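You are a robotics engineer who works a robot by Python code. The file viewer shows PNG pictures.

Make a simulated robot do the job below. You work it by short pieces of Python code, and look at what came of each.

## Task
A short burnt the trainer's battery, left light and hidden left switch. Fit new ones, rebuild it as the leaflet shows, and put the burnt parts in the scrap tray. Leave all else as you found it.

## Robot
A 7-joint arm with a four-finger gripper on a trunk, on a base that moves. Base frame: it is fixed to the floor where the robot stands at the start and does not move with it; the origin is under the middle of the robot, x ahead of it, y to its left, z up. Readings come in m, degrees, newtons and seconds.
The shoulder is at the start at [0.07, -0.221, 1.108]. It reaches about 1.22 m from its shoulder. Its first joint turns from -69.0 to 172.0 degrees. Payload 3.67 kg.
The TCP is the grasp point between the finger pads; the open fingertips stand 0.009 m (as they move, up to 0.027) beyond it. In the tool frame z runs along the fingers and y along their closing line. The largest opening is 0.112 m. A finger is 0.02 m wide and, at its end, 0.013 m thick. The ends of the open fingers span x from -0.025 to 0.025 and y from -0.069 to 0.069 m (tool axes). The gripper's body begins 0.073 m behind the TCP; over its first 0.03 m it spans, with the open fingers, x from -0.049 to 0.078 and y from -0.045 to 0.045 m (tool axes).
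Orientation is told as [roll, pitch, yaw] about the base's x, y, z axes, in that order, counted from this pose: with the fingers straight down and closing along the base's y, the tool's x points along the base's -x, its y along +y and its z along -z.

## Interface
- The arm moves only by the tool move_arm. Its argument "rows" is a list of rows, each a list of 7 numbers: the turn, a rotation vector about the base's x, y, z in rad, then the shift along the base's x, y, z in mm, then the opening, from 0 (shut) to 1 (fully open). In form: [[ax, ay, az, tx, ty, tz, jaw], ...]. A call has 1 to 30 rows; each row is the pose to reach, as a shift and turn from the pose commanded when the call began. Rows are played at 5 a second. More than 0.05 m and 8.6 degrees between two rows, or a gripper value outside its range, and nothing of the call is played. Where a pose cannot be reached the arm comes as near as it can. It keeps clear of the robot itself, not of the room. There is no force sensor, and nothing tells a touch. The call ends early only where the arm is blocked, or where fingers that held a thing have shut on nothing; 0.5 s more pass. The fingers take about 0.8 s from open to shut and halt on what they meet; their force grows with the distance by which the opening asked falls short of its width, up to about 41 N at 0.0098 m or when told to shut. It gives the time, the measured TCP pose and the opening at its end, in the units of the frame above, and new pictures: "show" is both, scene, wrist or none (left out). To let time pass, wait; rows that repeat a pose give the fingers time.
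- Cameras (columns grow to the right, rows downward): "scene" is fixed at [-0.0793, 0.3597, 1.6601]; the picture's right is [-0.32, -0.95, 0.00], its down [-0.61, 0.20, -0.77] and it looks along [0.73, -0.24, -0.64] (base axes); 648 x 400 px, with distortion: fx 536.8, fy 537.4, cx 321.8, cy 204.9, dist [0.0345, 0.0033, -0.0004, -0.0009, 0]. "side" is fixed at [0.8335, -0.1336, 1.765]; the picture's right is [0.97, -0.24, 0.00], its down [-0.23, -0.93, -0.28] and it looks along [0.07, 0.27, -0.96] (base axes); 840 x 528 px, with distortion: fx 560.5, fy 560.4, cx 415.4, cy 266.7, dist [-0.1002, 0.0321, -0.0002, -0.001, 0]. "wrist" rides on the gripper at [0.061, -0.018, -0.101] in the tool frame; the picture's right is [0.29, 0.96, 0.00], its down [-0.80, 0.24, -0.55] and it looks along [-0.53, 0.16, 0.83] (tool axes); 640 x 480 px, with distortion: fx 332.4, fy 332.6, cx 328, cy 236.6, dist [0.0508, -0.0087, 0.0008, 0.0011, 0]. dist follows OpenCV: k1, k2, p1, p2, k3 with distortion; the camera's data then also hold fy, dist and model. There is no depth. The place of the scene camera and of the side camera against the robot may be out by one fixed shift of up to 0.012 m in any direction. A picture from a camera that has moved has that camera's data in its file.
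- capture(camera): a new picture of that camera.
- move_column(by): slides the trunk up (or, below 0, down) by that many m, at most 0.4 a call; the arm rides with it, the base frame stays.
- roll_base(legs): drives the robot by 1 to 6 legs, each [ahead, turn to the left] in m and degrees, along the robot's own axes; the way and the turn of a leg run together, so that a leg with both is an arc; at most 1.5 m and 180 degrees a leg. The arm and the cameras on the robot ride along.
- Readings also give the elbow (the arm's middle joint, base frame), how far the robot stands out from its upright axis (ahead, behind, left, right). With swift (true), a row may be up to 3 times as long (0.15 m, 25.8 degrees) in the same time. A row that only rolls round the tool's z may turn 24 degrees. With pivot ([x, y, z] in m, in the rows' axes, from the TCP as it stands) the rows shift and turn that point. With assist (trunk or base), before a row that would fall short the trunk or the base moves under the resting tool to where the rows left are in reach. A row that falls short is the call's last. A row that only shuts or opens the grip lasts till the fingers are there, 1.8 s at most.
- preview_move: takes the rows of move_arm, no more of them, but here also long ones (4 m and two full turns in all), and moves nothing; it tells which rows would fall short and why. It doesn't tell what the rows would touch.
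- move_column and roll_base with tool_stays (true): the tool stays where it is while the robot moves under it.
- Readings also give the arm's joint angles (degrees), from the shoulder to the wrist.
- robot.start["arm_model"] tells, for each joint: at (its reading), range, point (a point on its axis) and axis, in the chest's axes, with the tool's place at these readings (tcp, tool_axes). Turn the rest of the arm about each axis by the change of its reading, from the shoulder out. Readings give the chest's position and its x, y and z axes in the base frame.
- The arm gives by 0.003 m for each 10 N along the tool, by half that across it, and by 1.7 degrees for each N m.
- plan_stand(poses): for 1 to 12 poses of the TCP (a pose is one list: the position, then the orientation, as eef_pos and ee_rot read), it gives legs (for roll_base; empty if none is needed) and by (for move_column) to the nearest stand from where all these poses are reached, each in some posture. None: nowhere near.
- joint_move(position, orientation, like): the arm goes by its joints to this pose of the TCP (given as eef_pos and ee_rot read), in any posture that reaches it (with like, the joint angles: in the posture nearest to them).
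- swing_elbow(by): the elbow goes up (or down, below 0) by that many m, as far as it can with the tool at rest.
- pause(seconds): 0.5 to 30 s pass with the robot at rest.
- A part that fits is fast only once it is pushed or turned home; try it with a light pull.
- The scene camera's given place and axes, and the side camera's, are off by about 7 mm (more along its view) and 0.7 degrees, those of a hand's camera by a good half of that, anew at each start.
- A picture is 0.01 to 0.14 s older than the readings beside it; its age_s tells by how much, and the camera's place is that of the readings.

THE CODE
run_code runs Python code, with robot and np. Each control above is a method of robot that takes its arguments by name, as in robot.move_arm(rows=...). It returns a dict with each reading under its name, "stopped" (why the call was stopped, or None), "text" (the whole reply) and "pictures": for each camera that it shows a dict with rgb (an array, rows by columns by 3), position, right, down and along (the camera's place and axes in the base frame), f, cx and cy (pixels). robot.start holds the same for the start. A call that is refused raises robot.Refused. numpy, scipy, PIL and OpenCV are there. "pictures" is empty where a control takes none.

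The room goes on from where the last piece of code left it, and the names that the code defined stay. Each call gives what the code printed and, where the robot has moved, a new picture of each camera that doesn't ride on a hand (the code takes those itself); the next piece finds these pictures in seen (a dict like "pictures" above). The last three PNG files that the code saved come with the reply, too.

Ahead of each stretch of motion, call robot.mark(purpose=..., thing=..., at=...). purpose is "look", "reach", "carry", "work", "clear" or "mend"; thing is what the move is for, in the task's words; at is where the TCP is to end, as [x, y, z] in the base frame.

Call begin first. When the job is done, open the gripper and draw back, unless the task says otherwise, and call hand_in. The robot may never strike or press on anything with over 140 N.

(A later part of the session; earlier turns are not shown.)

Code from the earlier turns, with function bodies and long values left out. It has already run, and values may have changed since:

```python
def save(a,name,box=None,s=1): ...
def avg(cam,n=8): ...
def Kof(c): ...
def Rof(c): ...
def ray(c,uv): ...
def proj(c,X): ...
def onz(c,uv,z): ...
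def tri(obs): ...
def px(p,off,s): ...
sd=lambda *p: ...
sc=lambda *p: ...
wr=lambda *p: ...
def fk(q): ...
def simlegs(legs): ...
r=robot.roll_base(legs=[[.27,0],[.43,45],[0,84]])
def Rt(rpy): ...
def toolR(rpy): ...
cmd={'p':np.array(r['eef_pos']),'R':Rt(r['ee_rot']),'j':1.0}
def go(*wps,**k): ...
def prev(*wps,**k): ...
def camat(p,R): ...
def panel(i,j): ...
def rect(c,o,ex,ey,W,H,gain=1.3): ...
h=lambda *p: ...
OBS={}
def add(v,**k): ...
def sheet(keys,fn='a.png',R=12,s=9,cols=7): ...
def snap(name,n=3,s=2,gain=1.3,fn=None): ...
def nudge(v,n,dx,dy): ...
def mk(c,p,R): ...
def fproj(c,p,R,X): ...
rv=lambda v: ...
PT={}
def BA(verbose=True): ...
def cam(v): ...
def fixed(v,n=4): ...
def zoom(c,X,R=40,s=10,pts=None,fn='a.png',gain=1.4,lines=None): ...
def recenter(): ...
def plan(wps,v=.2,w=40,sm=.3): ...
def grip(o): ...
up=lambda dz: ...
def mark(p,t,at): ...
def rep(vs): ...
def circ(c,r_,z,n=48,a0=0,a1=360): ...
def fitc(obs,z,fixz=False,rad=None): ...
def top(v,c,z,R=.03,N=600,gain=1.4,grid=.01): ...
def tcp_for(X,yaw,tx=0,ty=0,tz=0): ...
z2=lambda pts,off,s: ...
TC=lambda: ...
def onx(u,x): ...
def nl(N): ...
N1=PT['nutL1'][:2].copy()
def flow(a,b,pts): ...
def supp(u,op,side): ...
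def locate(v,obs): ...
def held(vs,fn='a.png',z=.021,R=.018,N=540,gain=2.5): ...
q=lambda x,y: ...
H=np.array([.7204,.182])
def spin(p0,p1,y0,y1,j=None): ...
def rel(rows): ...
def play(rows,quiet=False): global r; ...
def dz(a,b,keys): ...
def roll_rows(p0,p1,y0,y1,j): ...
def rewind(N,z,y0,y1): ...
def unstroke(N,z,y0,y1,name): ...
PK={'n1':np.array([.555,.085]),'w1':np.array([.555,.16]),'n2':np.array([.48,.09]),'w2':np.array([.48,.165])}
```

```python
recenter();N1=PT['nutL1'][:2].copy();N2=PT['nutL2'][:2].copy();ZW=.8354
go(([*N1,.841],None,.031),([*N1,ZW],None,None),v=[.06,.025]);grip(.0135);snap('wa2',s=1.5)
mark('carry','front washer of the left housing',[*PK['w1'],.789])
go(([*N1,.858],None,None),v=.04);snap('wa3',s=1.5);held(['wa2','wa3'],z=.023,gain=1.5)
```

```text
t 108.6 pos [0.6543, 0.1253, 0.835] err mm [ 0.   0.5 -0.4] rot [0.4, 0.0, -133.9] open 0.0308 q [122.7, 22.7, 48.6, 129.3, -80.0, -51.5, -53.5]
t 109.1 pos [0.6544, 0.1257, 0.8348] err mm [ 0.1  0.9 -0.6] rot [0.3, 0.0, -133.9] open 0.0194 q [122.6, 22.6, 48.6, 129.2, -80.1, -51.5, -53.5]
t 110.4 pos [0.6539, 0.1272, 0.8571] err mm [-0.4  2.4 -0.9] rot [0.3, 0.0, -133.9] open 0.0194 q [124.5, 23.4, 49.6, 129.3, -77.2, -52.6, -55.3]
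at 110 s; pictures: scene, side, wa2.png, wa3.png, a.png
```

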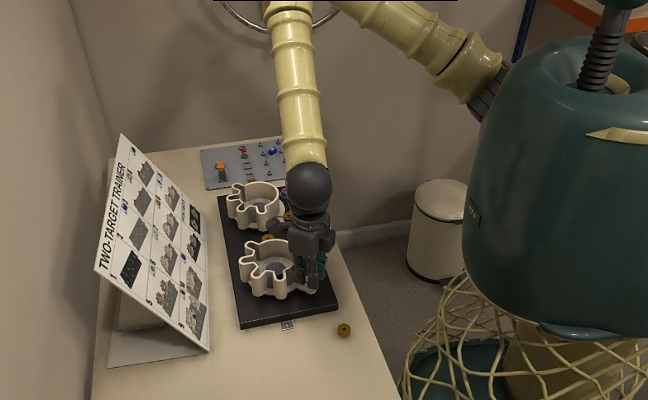

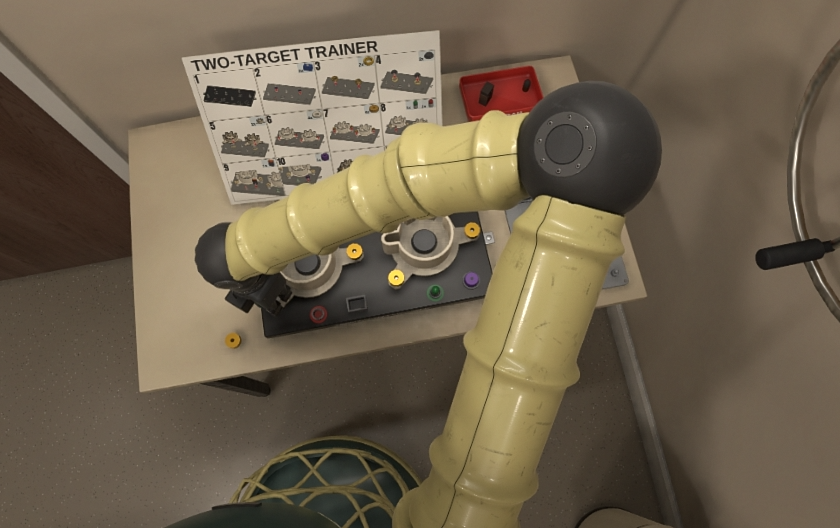

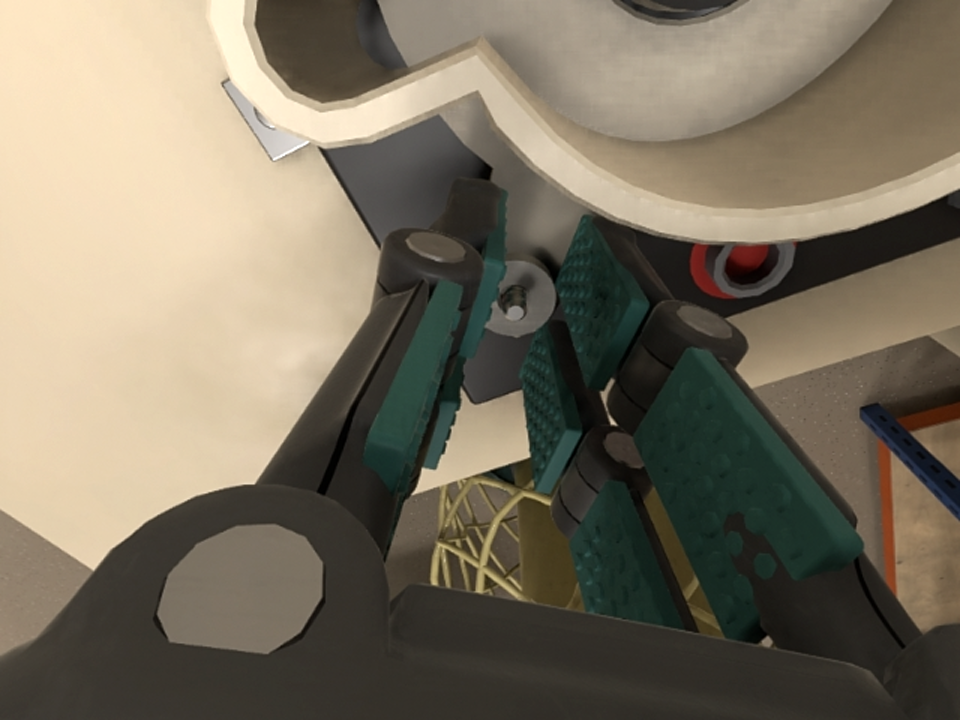

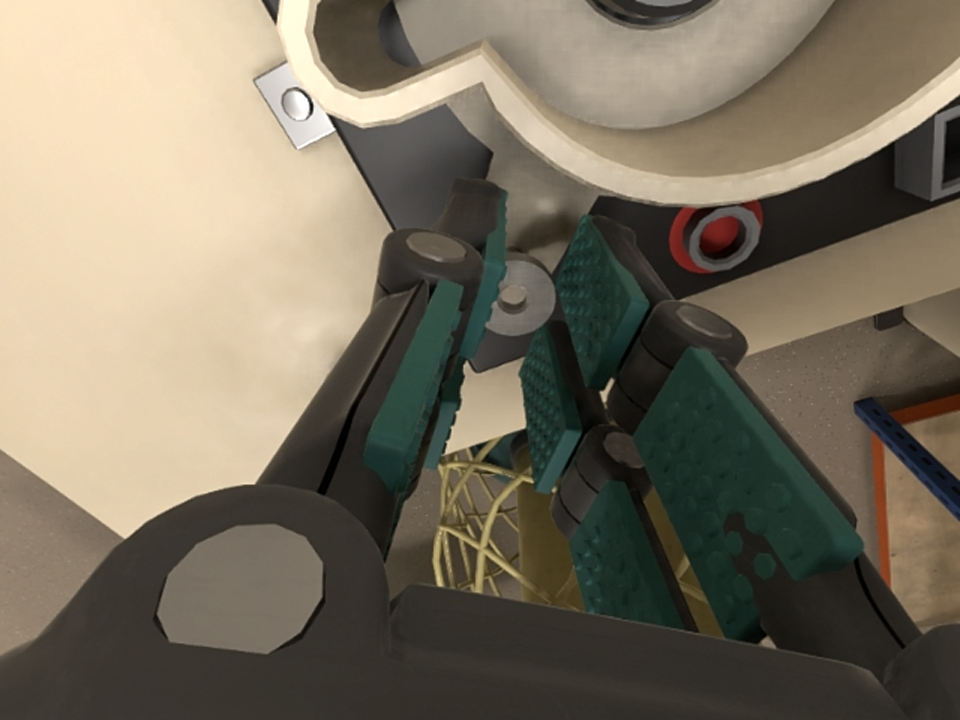

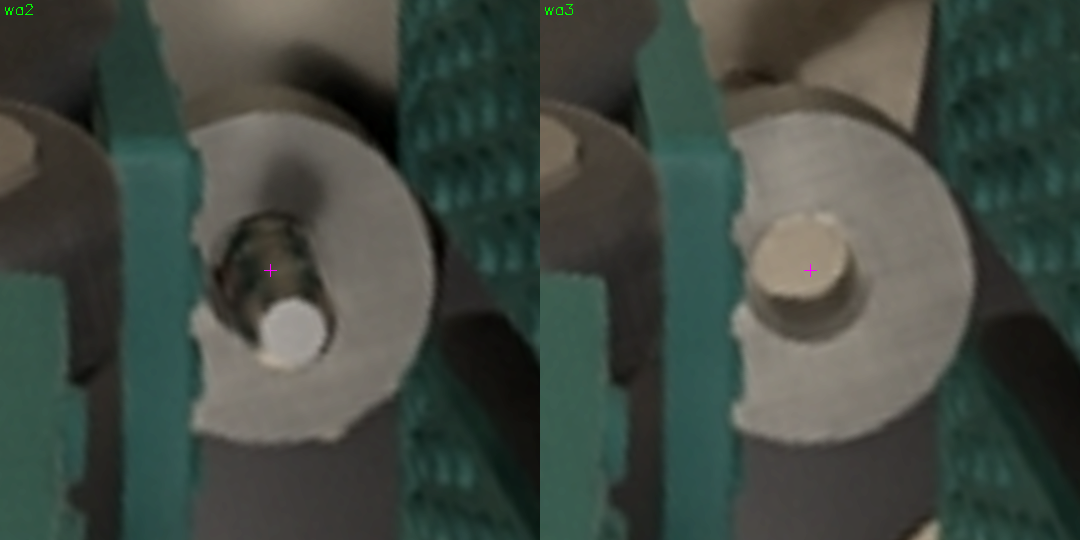

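```python
go(([.60,.125,.86],206,None),([*PK['w1'],.825],176.4,None),([*PK['w1'],.793],None,None),([*PK['w1'],.7877],None,None),v=[.12,.12,.08,.025]);snap('wa4',s=1);rep(['wa4'])
mark('clear','front washer of the left housing',[*PK['w1'],.83]);grip(.032)
mark('reach','right nut of the left housing',[*N2,.8487])
go(([*PK['w1'],.82],None,None),([.58,.15,.90],146,.038),([.70,.15,.915],70,None),([.80,.175,.905],3,None),([*N2,.875],-3.6,None),v=[.1,.14,.14,.14,.1],w=42);snap('m1')
zoom(cam('m1'),[*N2,.82],45,10,lines=[circ(N2,.0138,.8268),circ(N2,.0035,.8268)],gain=1.3);
print(robot.preview_move(rows=rel(roll_rows(cmd['p'],cmd['p'],-3.6,326.4,cmd['j'])))['text'],r['text'])
```

```text
t 112.9 pos [0.5545, 0.1597, 0.7868] err mm [-0.5 -0.3 -0.9] rot [-0.2, 0.0, 176.7] open 0.0194 q [120.2, 6.5, 47.2, 119.5, -76.1, -43.9, -0.8]
wa4 read [-0.5 -0.3 -0.9] cam [-1.3  0.1  0.1] fit [-0.4 -0.1 -0.2] [ -0.13  -0.01 176.73]
t 113.5 pos [0.5547, 0.1597, 0.7868] err mm [-0.3 -0.3 -0.9] rot [-0.1, -0.1, 176.3] open 0.0316 q [120.3, 6.5, 47.2, 119.5, -76.0, -43.9, -0.4]
t 119.1 pos [0.8082, 0.1792, 0.8739] err mm [ 0.1  0.9 -1.1] rot [0.3, 0.1, -3.5] open 0.0363 q [146.0, 6.1, 11.4, 124.7, -27.6, -24.8, 115.8]
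a.png off (294, 123) s 10
every row is in reach clock: 119.1
eef_pos: [0.8082, 0.1792, 0.8739]
ee_rot: [0.3, 0.1, -3.5]
opening: 0.0363
joint angles: [146.0, 6.1, 11.4, 124.7, -27.6, -24.8, 115.8]
elbow: [0.882, -0.0451, 1.5154]
joints allow a turn about the tool's z of: [100.0, -320.0]
trunk travel left (down, up): [-0.556, 0.284]
robot x, y, heading: [0.5546, -0.3822, 80.6]
stands out: [0.665, 0.28, 0.3, 0.34]
chest position: [0.5535, -0.3847, 1.1061]
chest axes: [[0.1613, 0.9869, -0.0002], [-0.9869, 0.1613, 0.0008], [0.0008, 0.0, 1.0]]
at 119 s; pictures: scene, side, wa4.png, m1.png, a.png
```

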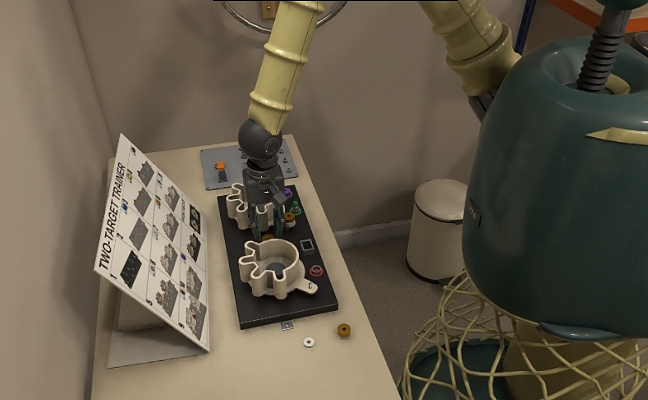

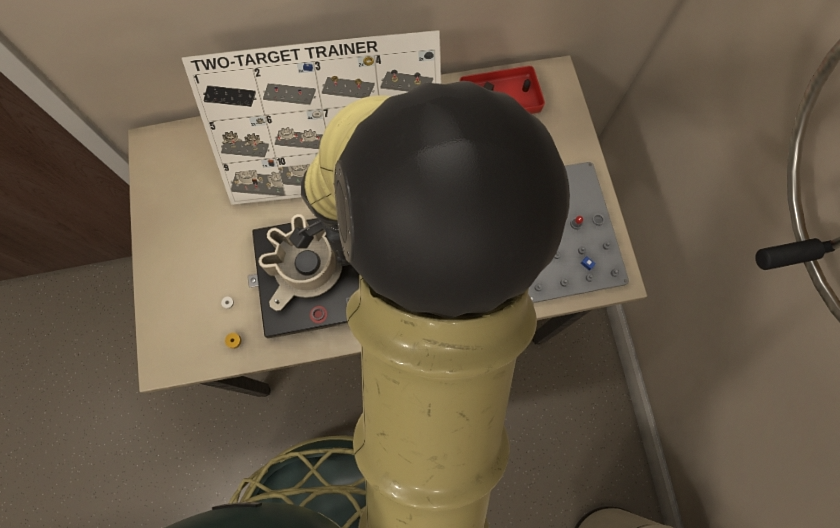

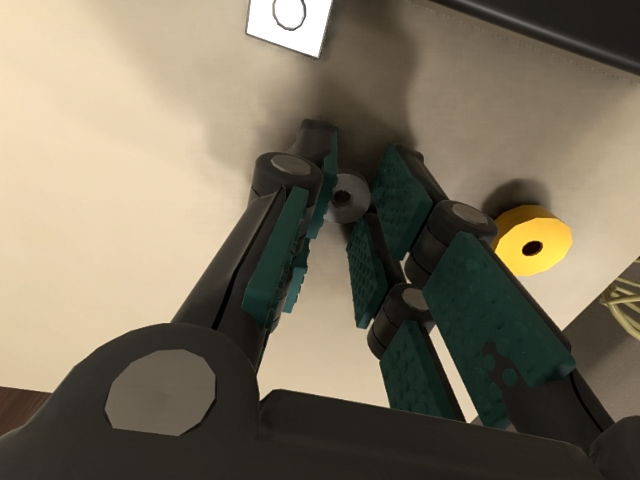

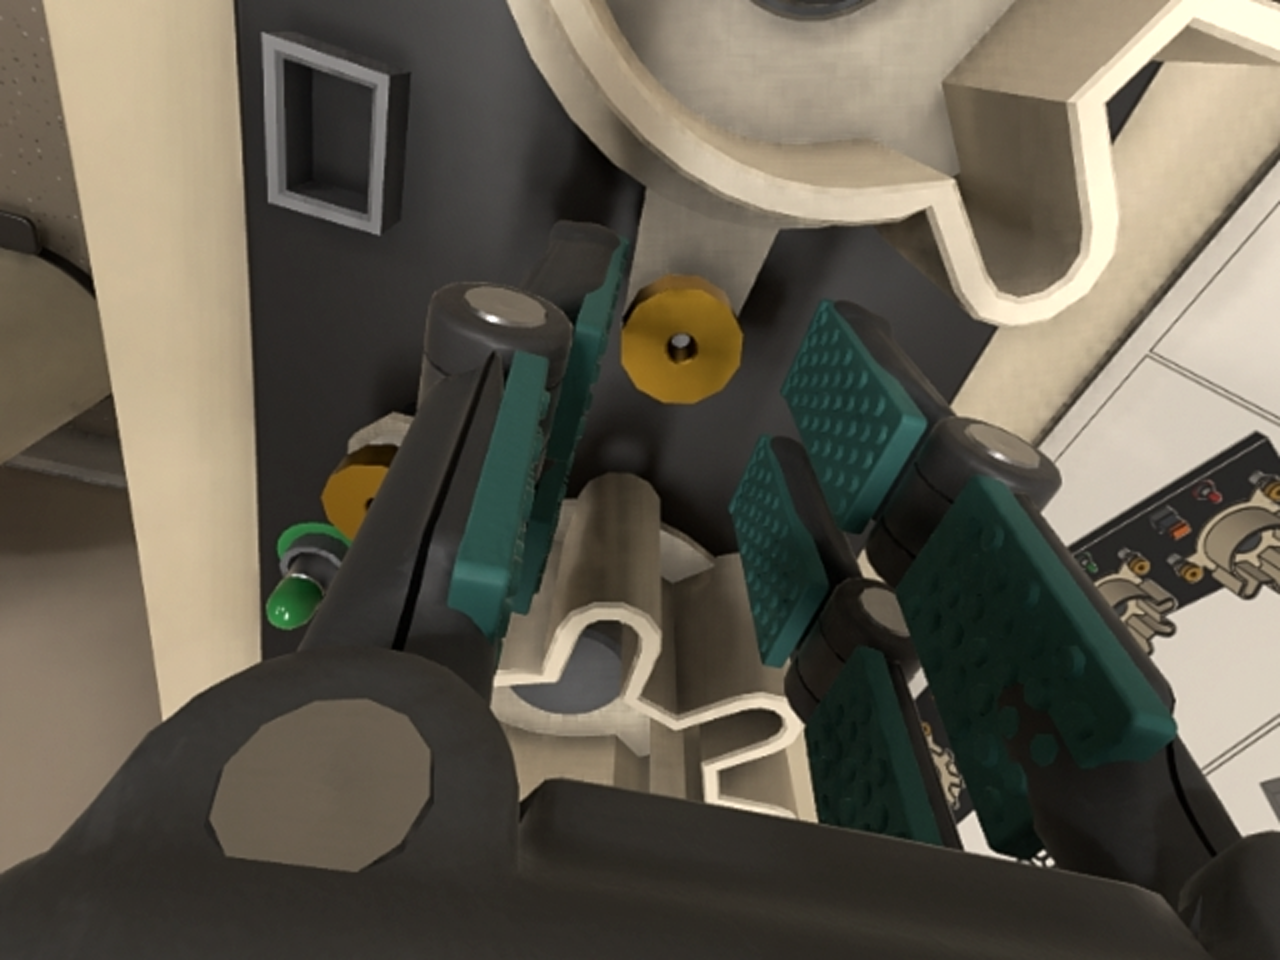

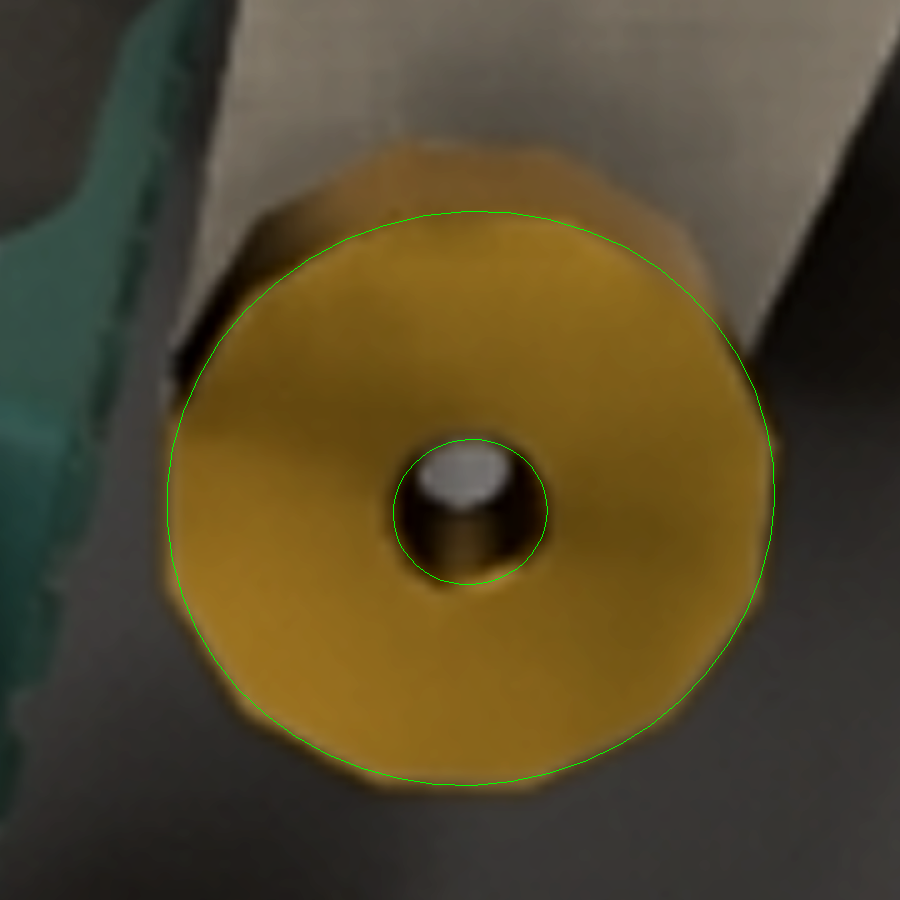

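```python
go(([*N2,.858],-33.6,.033),([*N2,.8487],None,None),v=[.06,.03],w=42);grip(.016);snap('m2',s=1)
mark('work','right nut of the left housing',[*N2,.853])
def stroke(N,z0,z1,y0,y1,pull=0):
    rows=roll_rows([*N,z0],[*N,z1],y0,y1,cmd['j'])
    for i in range(6): rows[-6+i][0][2]+=pull/6*(i+1)
    play(rows)
stroke(N2,.8487,.8497,-33.6,326.4);snap('m3',s=1.5);held(['m2','m3']);print(r['text'])
```

```text
t 120.9 pos [0.8088, 0.1784, 0.8471] err mm [ 0.7  0.1 -1.6] rot [-0.1, 0.1, -33.5] open 0.0333 q [143.9, 0.5, 7.8, 124.5, -14.0, -20.2, 133.5]
t 121.5 pos [0.8088, 0.1783, 0.847] err mm [ 0.7 -0.  -1.7] rot [-0.2, 0.1, -33.5] open 0.0251 q [143.9, 0.6, 7.9, 124.5, -14.0, -20.3, 133.4]
t 128.2 pos [0.8081, 0.1792, 0.8481] err mm [ 0.   0.9 -1.6] rot [0.2, 0.2, -33.6] open 0.0255 q [100.1, 50.6, 73.4, 124.6, -90.0, -79.2, -172.5]
clock: 128.2
eef_pos: [0.8081, 0.1792, 0.8481]
ee_rot: [0.2, 0.2, -33.6]
opening: 0.0255
joint angles: [100.1, 50.6, 73.4, 124.6, -90.0, -79.2, -172.5]
elbow: [1.2161, -0.0612, 1.1591]
joints allow a turn about the tool's z of: [340.0, 0.0]
trunk travel left (down, up): [-0.556, 0.284]
robot x, y, heading: [0.5546, -0.3823, 80.7]
stands out: [0.65, 0.28, 0.3, 0.688]
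chest position: [0.5537, -0.3838, 1.1084]
chest axes: [[0.1598, 0.9871, 0.0], [-0.9871, 0.1598, 0.0007], [0.0006, -0.0001, 1.0]]
at 128 s; pictures: scene, side, m2.png, m3.png, a.png
```

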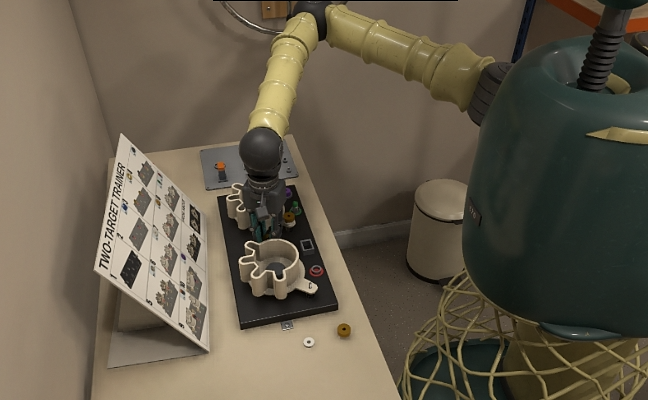

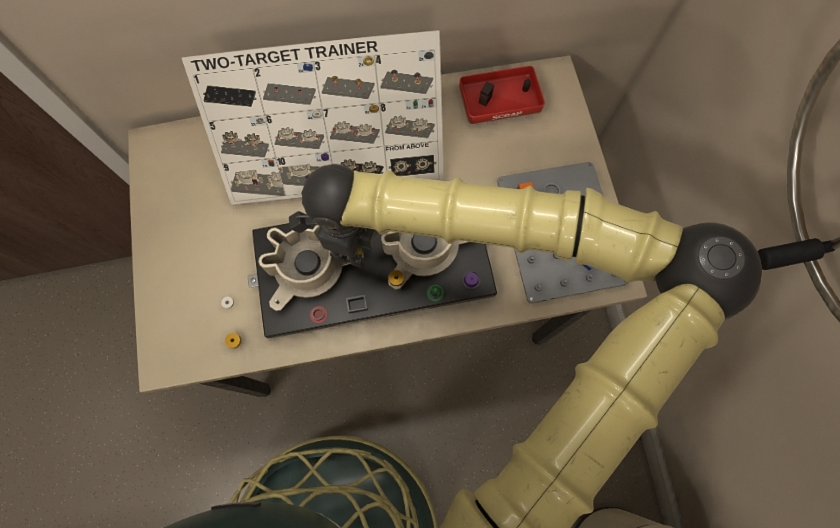

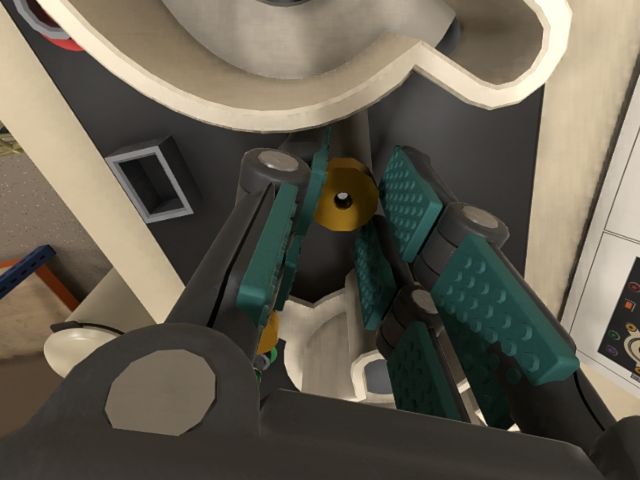

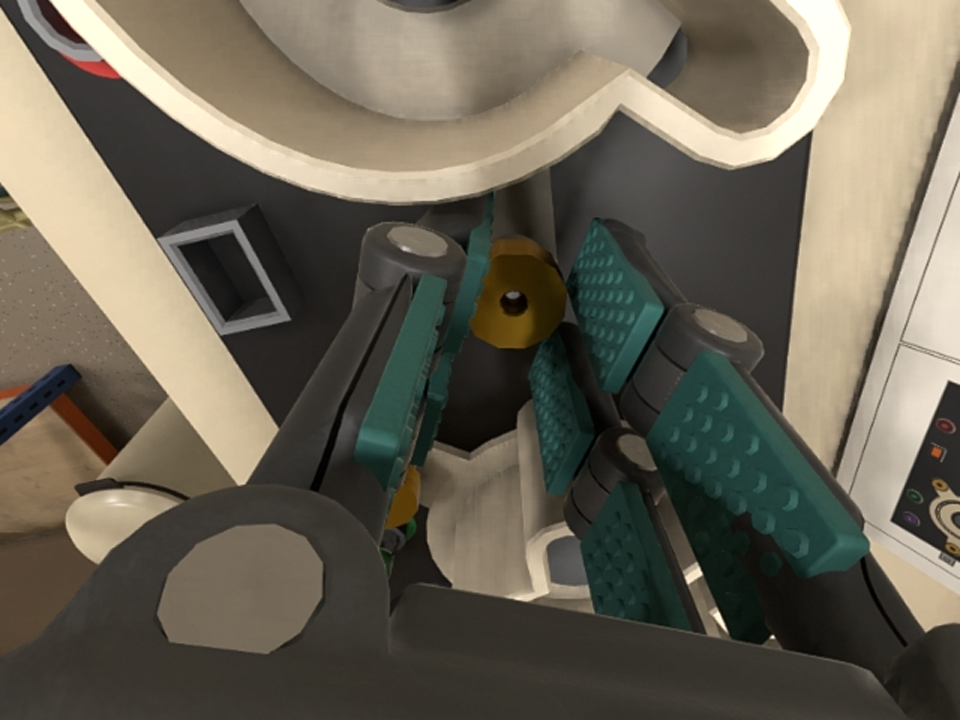

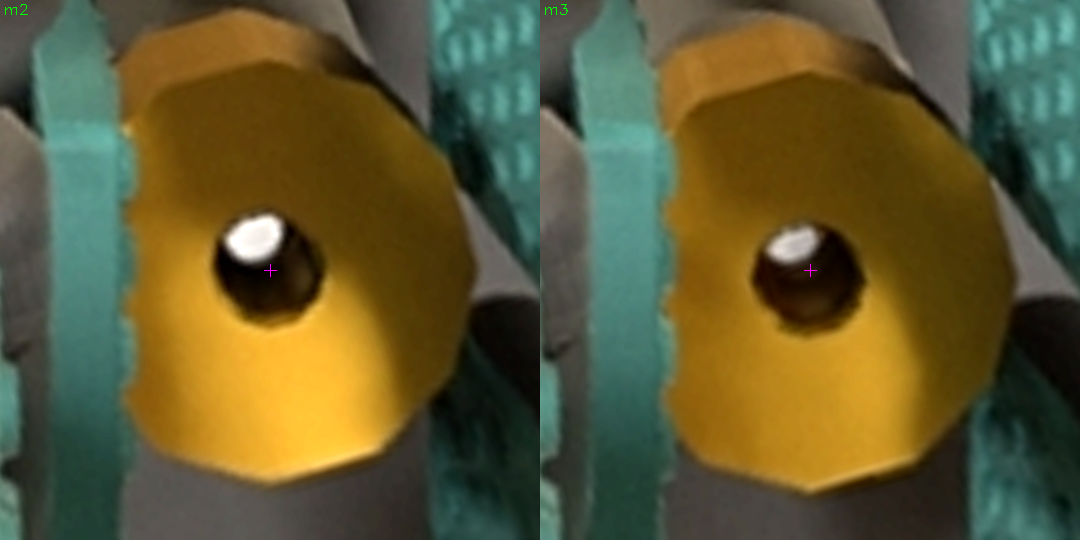

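```python
rewind(N2,.8492,326.4,-33.6);grip(.016);stroke(N2,.8492,.8502,-33.6,266.4);snap('m4',s=1);print(r['elbow'])
rewind(N2,.8497,266.4,-33.6);grip(.016);stroke(N2,.8497,.8507,-33.6,266.4);snap('m5',s=1)
rewind(N2,.8502,266.4,-33.6);grip(.016);stroke(N2,.8502,.8517,-33.6,266.4,.0025);snap('m6',s=1.5)
held(['m4','m5','m6']);rep(['m4','m5','m6'])
```

```text
t 137.4 pos [0.808, 0.1783, 0.8481] err mm [-0.1 -0.  -1.1] rot [-0.2, -0.1, -33.3] open 0.0257 q [139.6, 18.0, 20.0, 124.4, -55.7, -32.5, 169.8]
t 140.5 pos [0.807, 0.1792, 0.8492] err mm [-1.1  0.9 -1. ] rot [0.0, 0.3, -93.5] open 0.0257 q [121.2, 42.4, 47.9, 124.7, -81.5, -61.6, -114.1]
[1.1653, -0.0507, 1.2944]
t 145.5 pos [0.8082, 0.1799, 0.8496] err mm [ 0.1  1.6 -0.1] rot [-0.1, 0.3, -33.4] open 0.0261 q [141.7, 12.3, 15.6, 124.6, -45.6, -26.8, 161.6]
t 148.6 pos [0.8084, 0.1783, 0.8515] err mm [ 0.3 -0.   0.8] rot [-0.2, 0.4, -93.3] open 0.0255 q [122.2, 41.8, 46.5, 124.7, -80.9, -60.2, -114.5]
t 154.2 pos [0.8087, 0.1784, 0.8485] err mm [ 0.6  0.1 -1.7] rot [0.0, 0.4, -33.5] open 0.0256 q [142.8, 7.6, 12.4, 124.6, -34.9, -23.4, 152.3]
t 157.4 pos [0.8076, 0.1808, 0.8494] err mm [-0.5  2.5 -4.8] rot [0.2, 0.2, -93.3] open 0.0256 q [123.4, 40.9, 45.3, 124.7, -80.1, -59.4, -114.7]
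m4 read [-1.1  0.9 -1. ] cam [-0.7  0.2 -0.4] fit [-0.4  0.2 -0.3] [ -0.03   0.38 -93.5 ]
m5 read [ 0.3 -0.   0.8] cam [-0.4  1.  -0.4] fit [-0.   0.2  0.1] [ -0.08   0.45 -93.38]
m6 read [-0.5  2.5 -4.8] cam [ 0.2  0.1 -3.1] fit [-0.1  0.6 -1.8] [  0.16   0.15 -93.16]
at 157 s; pictures: scene, side, m5.png, m6.png, a.png
```

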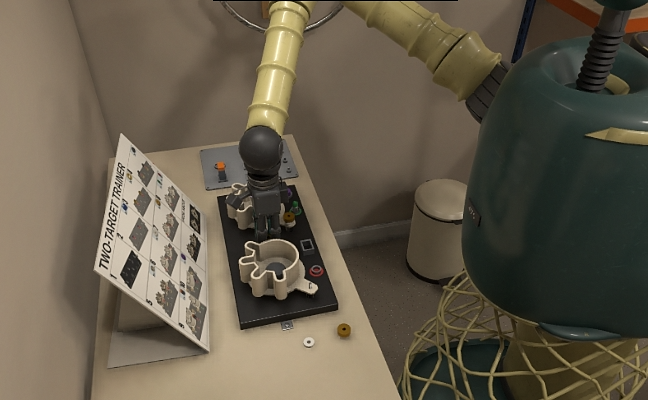

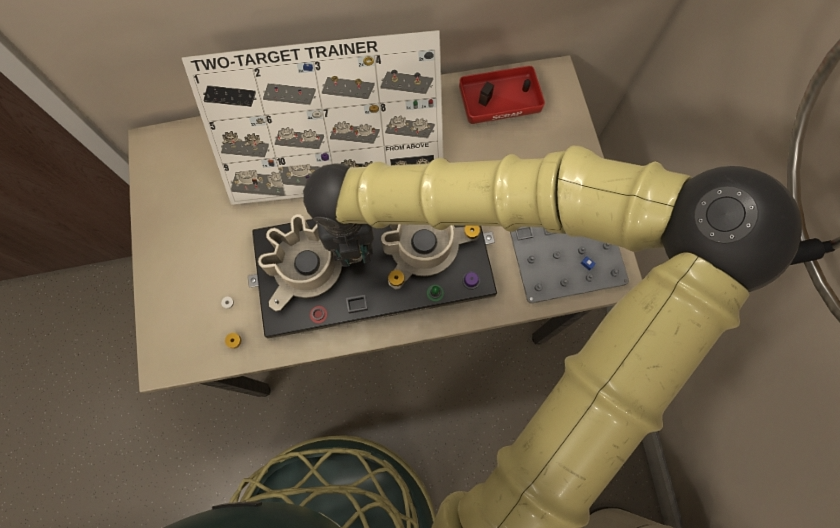

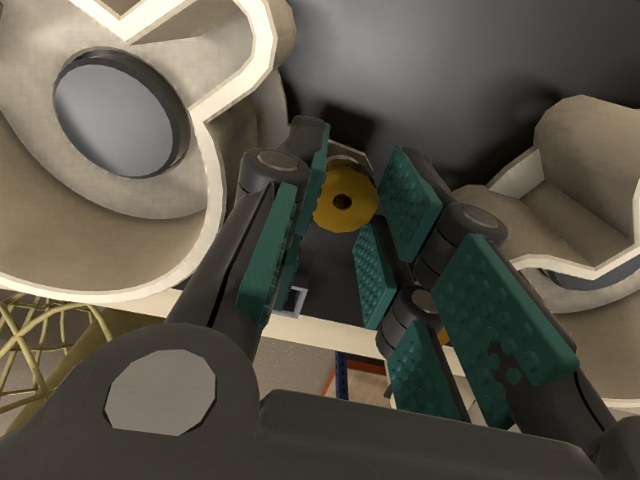

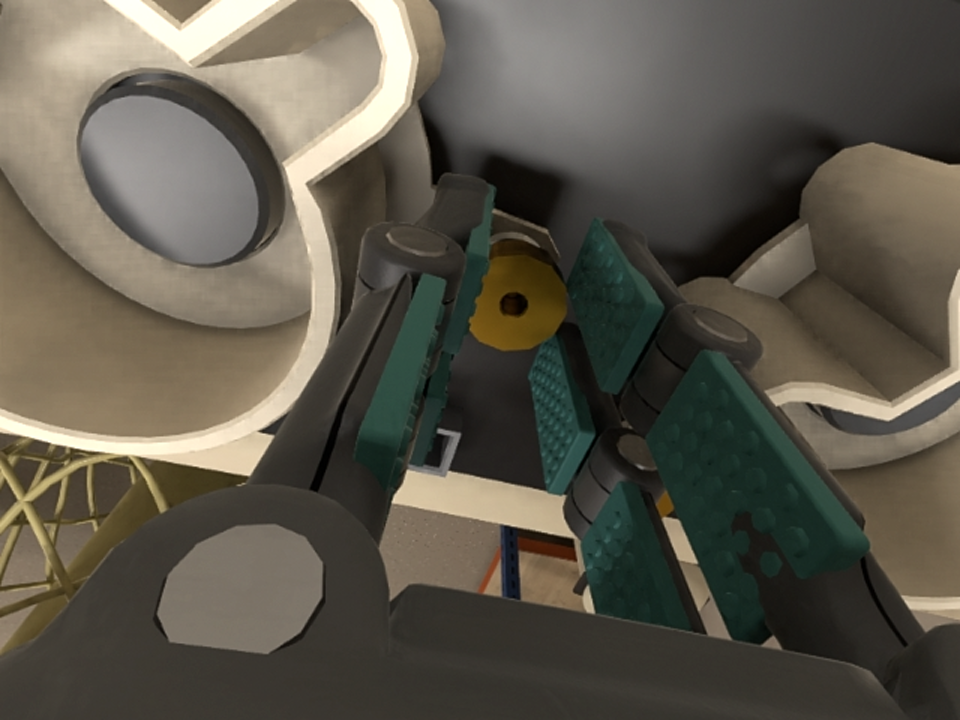

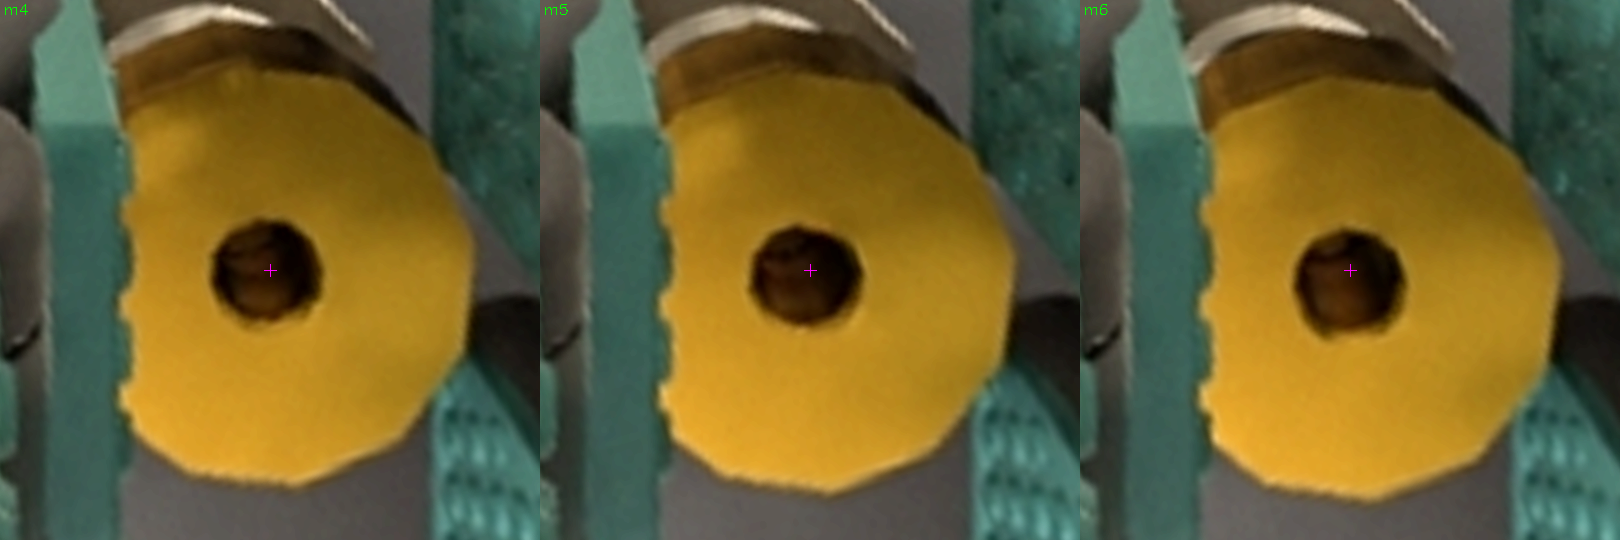

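```python
rewind(N2,.8507,266.4,-3.6);grip(.016);stroke(N2,.8507,.8520,-3.6,236.4,.0025);snap('m7',s=1);rep(['m7'])
mark('carry','right nut of the left housing',[*PK['n2'],.794])
go((up(.004),None,None),v=.025)
if r['eef_pos'][2]>cmd['p'][2]-.003:
    go(([*N2,.91],None,None),([.60,.12,.905],200,None),([*PK['n2'],.85],176.4,None),([*PK['n2'],.815],None,None),v=[.1,.2,.18,.1],w=40);snap('m8');held(['n15','m8'])
```

```text
t 162.2 pos [0.8081, 0.1774, 0.8513] err mm [ 0.  -0.9  0.6] rot [0.1, 0.3, -3.4] open 0.0256 q [141.8, 12.1, 15.5, 124.6, -45.3, -26.8, 131.2]
t 165.0 pos [0.8057, 0.1795, 0.8531] err mm [-2.4  1.2 -1.4] rot [0.1, 0.0, -123.3] open 0.0256 q [125.4, 39.3, 42.8, 124.4, -78.2, -57.4, -85.6]
m7 read [-2.4  1.2 -1.4] cam [-1.8 -1.  -0.7] fit [-0.9  0.  -0.5] [   0.08   -0.07 -123.32]
t 165.7 pos [0.8079, 0.1794, 0.8568] err mm [-0.2  1.1 -1.7] rot [0.1, 0.0, -123.5] open 0.0256 q [125.7, 39.5, 42.8, 124.4, -77.8, -57.6, -85.9]
t 169.3 pos [0.4782, 0.089, 0.8145] err mm [-1.8 -1.  -0.5] rot [0.2, 0.2, 176.3] open 0.0256 q [127.2, -3.7, 50.6, 123.2, -70.0, -39.1, 7.7]
at 169 s; pictures: scene, side, m7.png, m8.png, a.png
```

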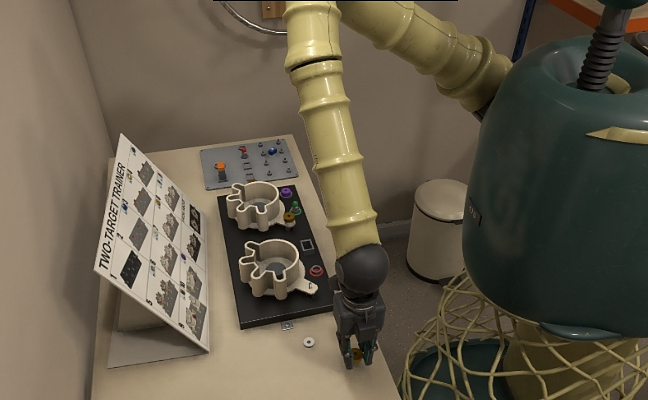

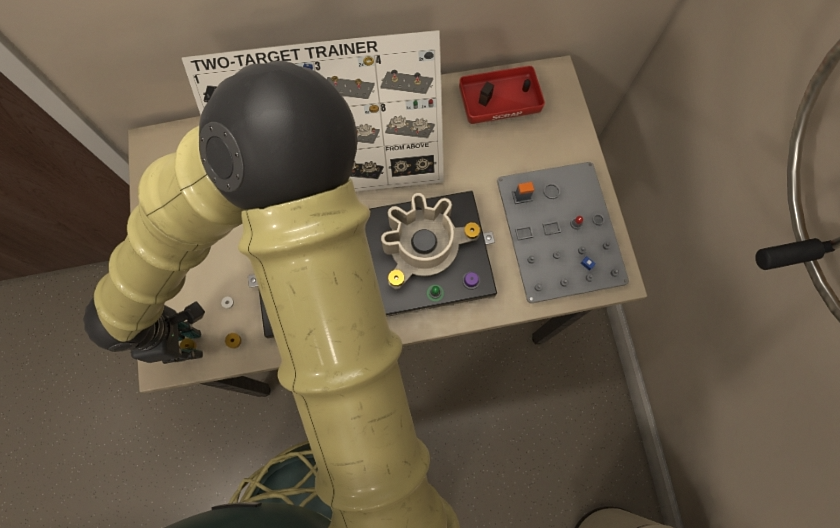

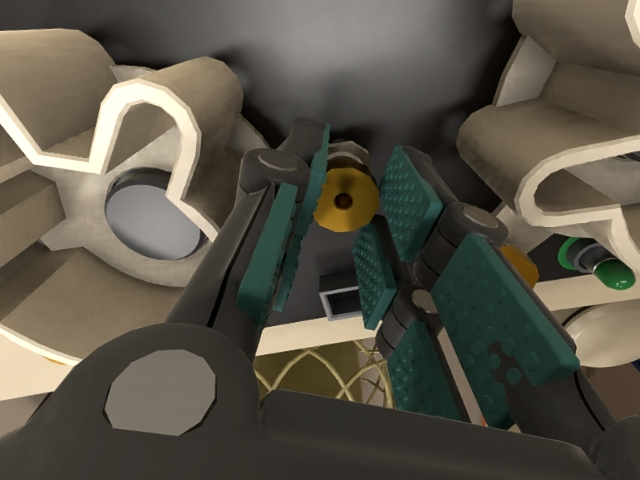

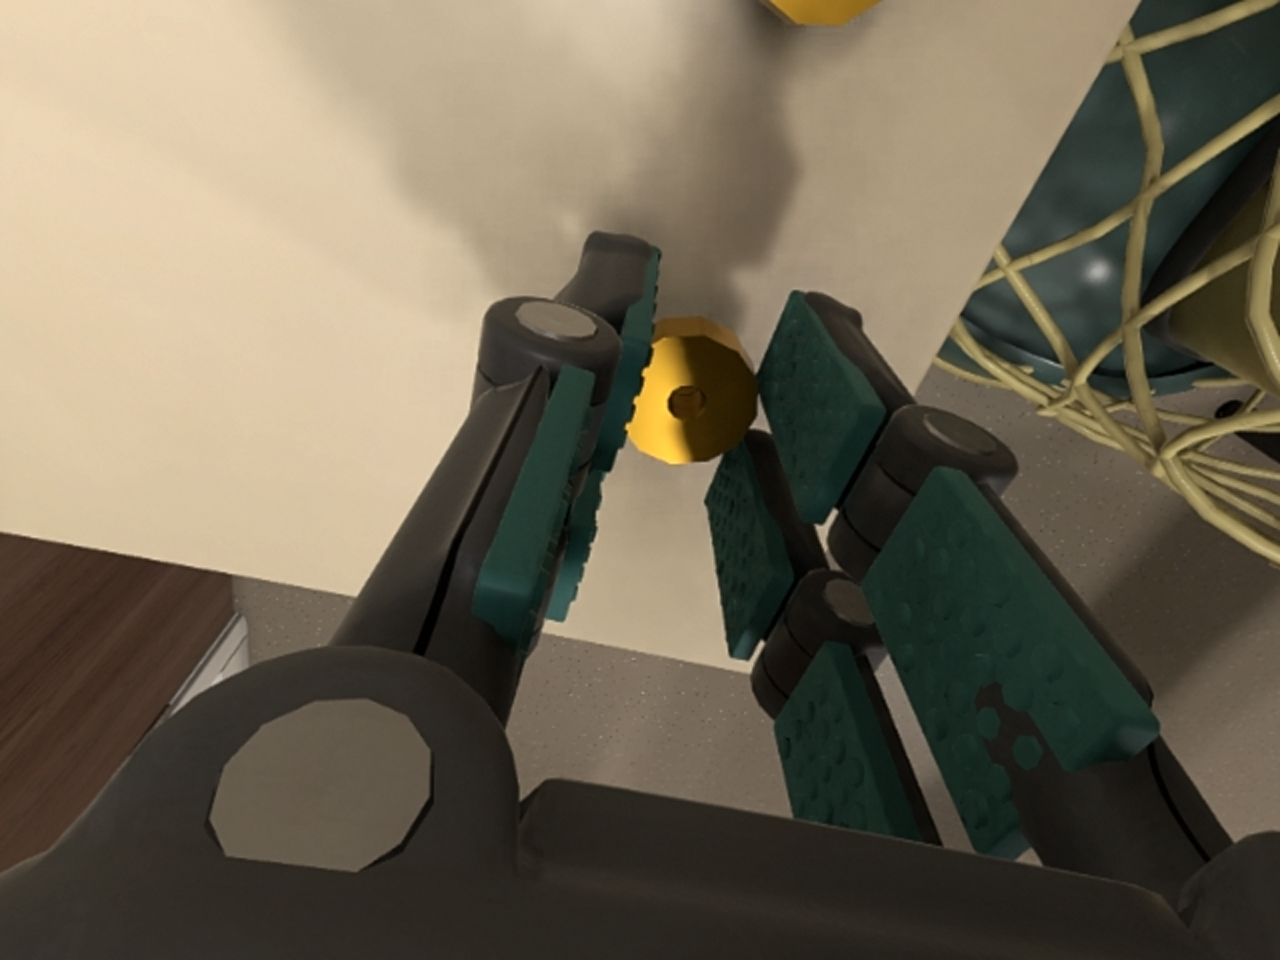

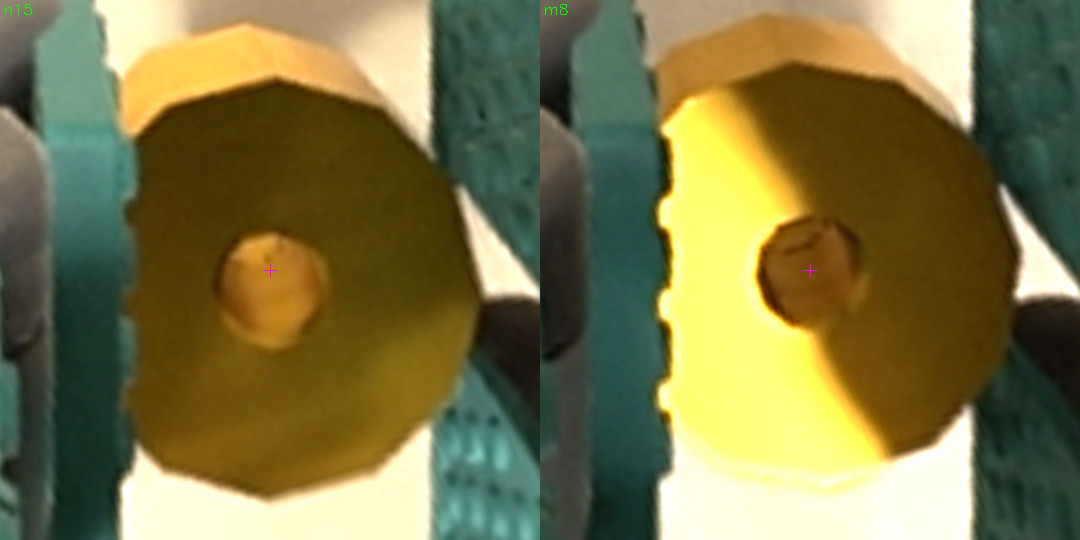

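```python
go(([*PK['n2'],.799],None,None),([*PK['n2'],.7942],None,None),v=[.07,.025])
mark('clear','right nut of the left housing',[*PK['n2'],.83]);grip(.036)
mark('reach','right washer of the left housing',[*N2,ZW])
go(([*PK['n2'],.825],None,None),([.57,.11,.91],None,None),([.795,.175,.91],172,.031),([*N2,.895],None,None),([*N2,.858],None,None),v=[.12,.2,.2,.12,.1]);snap('wb1')
zoom(cam('wb1'),[*N2,.815],45,10,lines=[circ(N2,.011,.8122),circ(N2,.011,.8072),circ(N2,.002,.8215)],gain=1.3);
```

```text
t 170.6 pos [0.4788, 0.0915, 0.7953] err mm [-1.2  1.5  1.1] rot [0.1, 0.2, 176.3] open 0.0256 q [126.2, -5.3, 48.7, 122.7, -71.8, -37.0, 9.0]
t 171.2 pos [0.4805, 0.0927, 0.7923] err mm [ 0.5  2.7 -1.9] rot [0.2, 0.2, 176.3] open 0.0358 q [126.1, -5.4, 48.6, 122.7, -71.8, -36.9, 9.1]
t 174.7 pos [0.8075, 0.1771, 0.8566] err mm [-0.6 -1.2 -1.4] rot [0.3, 0.3, 172.0] open 0.0325 q [131.5, 33.4, 34.9, 124.6, -72.6, -49.9, -23.6]
a.png off (294, 132) s 10
at 175 s; pictures: scene, side, wb1.png, a.png
```

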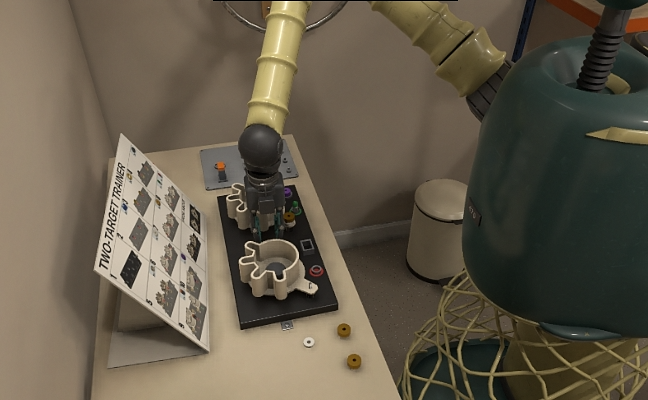

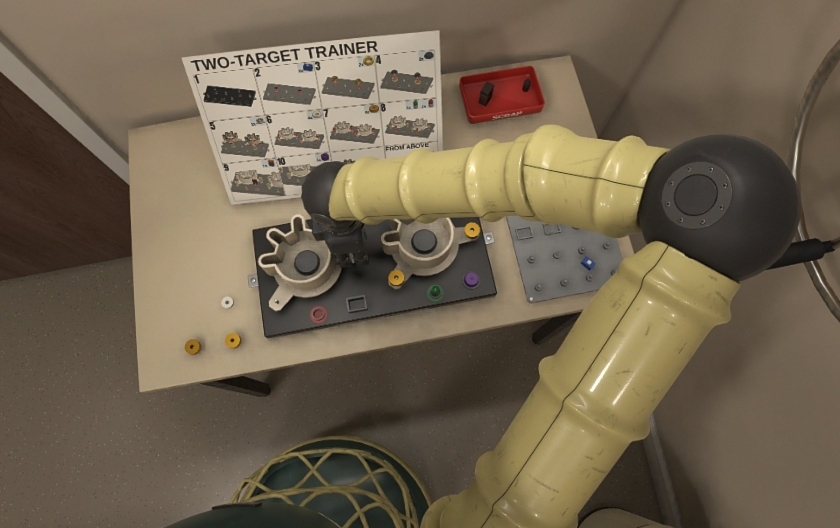

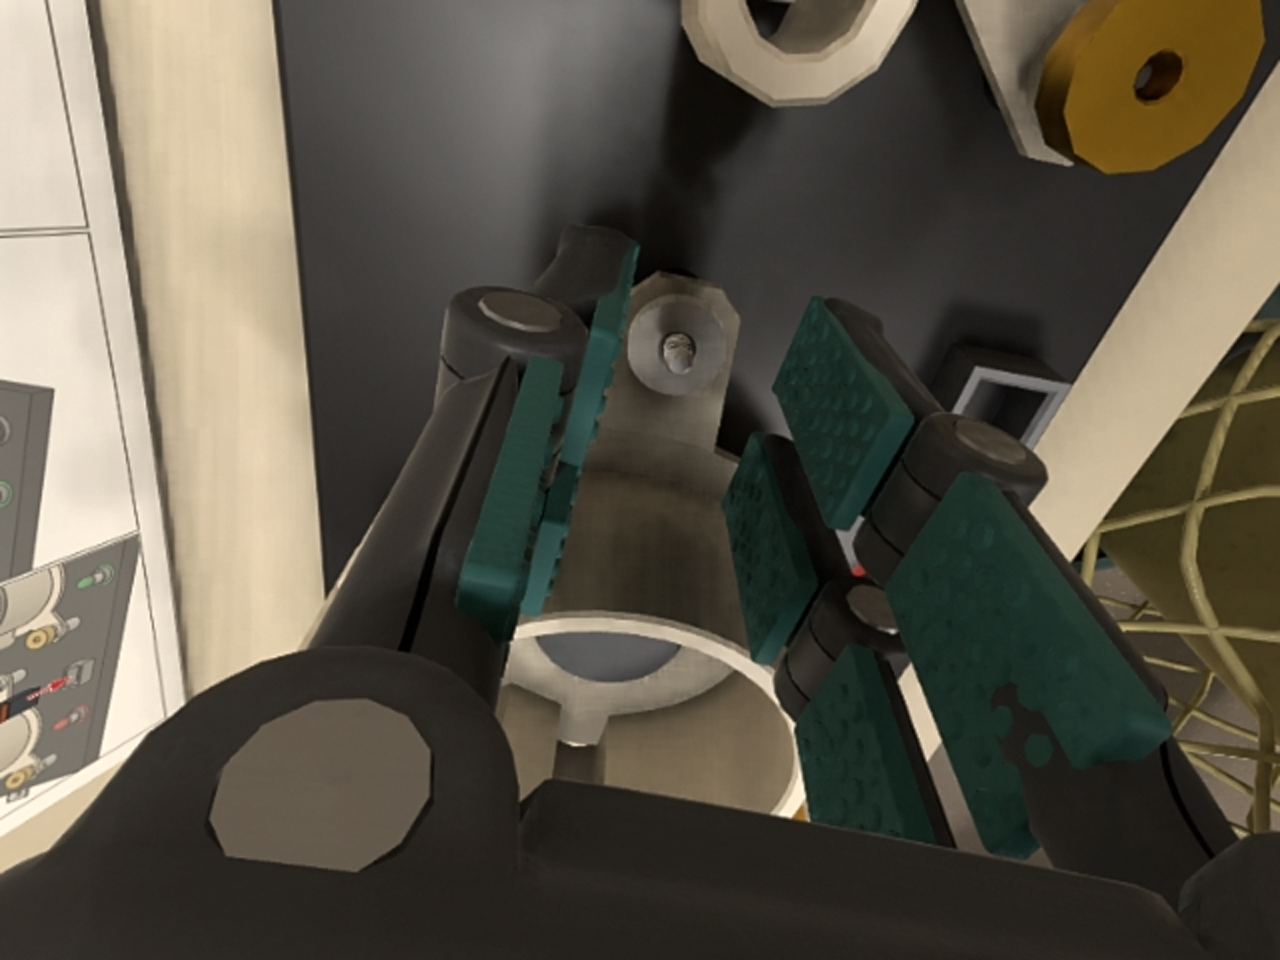

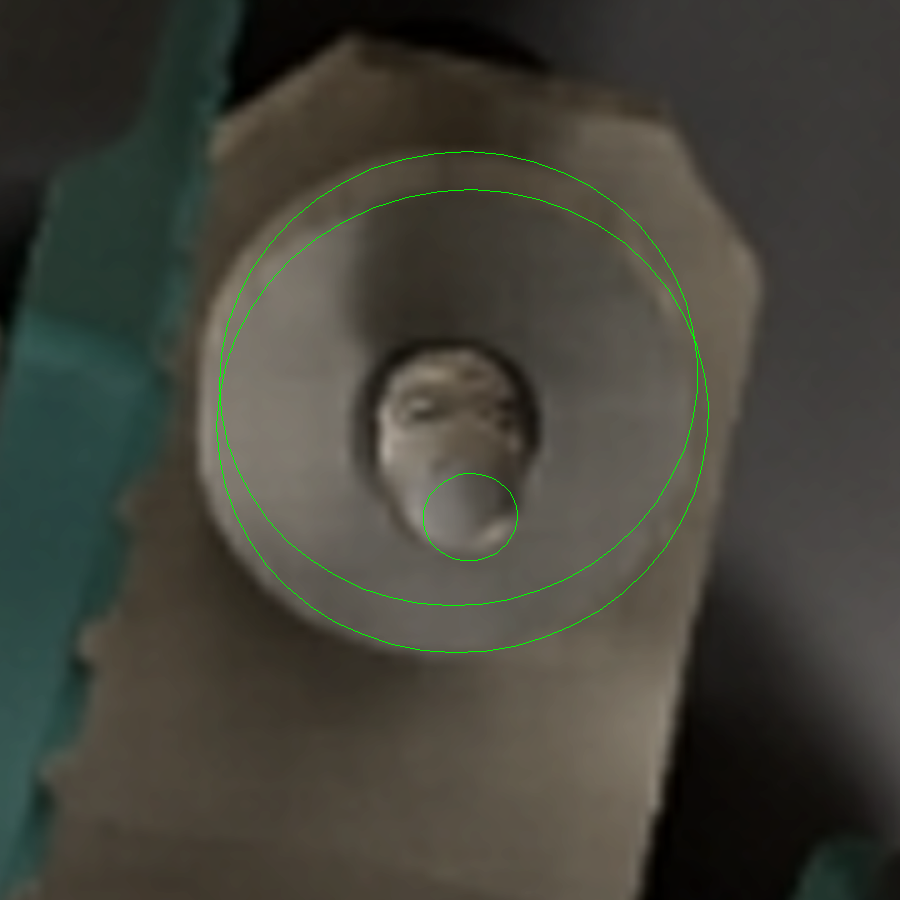

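```python
go(([*(N2+[0,.0004]),.841],None,None),([*(N2+[0,.0004]),.836],None,None),v=[.06,.025]);grip(.0135);snap('wb2',s=1)
mark('carry','right washer of the left housing',[*PK['w2'],.788])
go((up(.022),None,None),v=.045);snap('wb3',s=1);held(['wa3','wb2','wb3'],z=.023,gain=1.5)
assert abs(r['opening']-.0194)<.001
go(([*N2,.905],None,None),([.56,.165,.90],176.4,None),([*PK['w2'],.84],None,None),([*PK['w2'],.794],None,None),([*PK['w2'],.7883],None,None),v=[.12,.2,.18,.1,.025]);snap('wb4',s=1)
mark('clear','right washer of the left housing',[*PK['w2'],.83]);grip(.032)
YH=236.5;ua=lambda a:np.array([np.cos(np.radians(a)),np.sin(np.radians(a))])
GH=H+.0444*ua(YH+90)
mark('reach','left housing',[*GH,.862])
go(([*PK['w2'],.825],None,None),([.56,.16,.915],190,None),([*(GH-[.01,0]),.92],YH,None),([*GH,.90],None,None),v=[.12,.2,.18,.1]);snap('h1')
save(top('h1',H,.858,.08,800,1.),'b.png')
```

```text
t 175.8 pos [0.8063, 0.1786, 0.8351] err mm [-1.8 -0.1 -0.9] rot [0.3, 0.3, 172.0] open 0.0325 q [129.9, 32.5, 33.8, 124.2, -74.4, -48.0, -22.5]
t 176.6 pos [0.8066, 0.1783, 0.8348] err mm [-1.5 -0.4 -1.2] rot [0.2, 0.3, 172.0] open 0.0192 q [130.0, 32.5, 33.8, 124.3, -74.5, -47.9, -22.4]
t 177.7 pos [0.8071, 0.1803, 0.8561] err mm [-1.   1.6 -1.9] rot [0.2, 0.2, 172.0] open 0.0192 q [131.6, 33.4, 34.9, 124.3, -72.3, -50.0, -23.9]
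t 181.4 pos [0.4781, 0.1653, 0.788] err mm [-1.9  0.3 -0.3] rot [0.1, 0.2, 176.5] open 0.0192 q [121.8, -2.9, 48.2, 114.0, -68.5, -41.6, -1.2]
t 181.9 pos [0.4783, 0.1655, 0.7879] err mm [-1.7  0.5 -0.4] rot [0.1, 0.1, 176.5] open 0.0322 q [121.8, -2.9, 48.2, 113.9, -68.5, -41.6, -1.2]
t 185.0 pos [0.7571, 0.1565, 0.8973] err mm [-0.3 -1.  -2.7] rot [0.0, 0.0, -123.5] open 0.0322 q [127.4, 37.1, 48.3, 127.7, -74.8, -60.2, -80.2]
at 185 s; pictures: scene, side, wb4.png, h1.png, b.png
```

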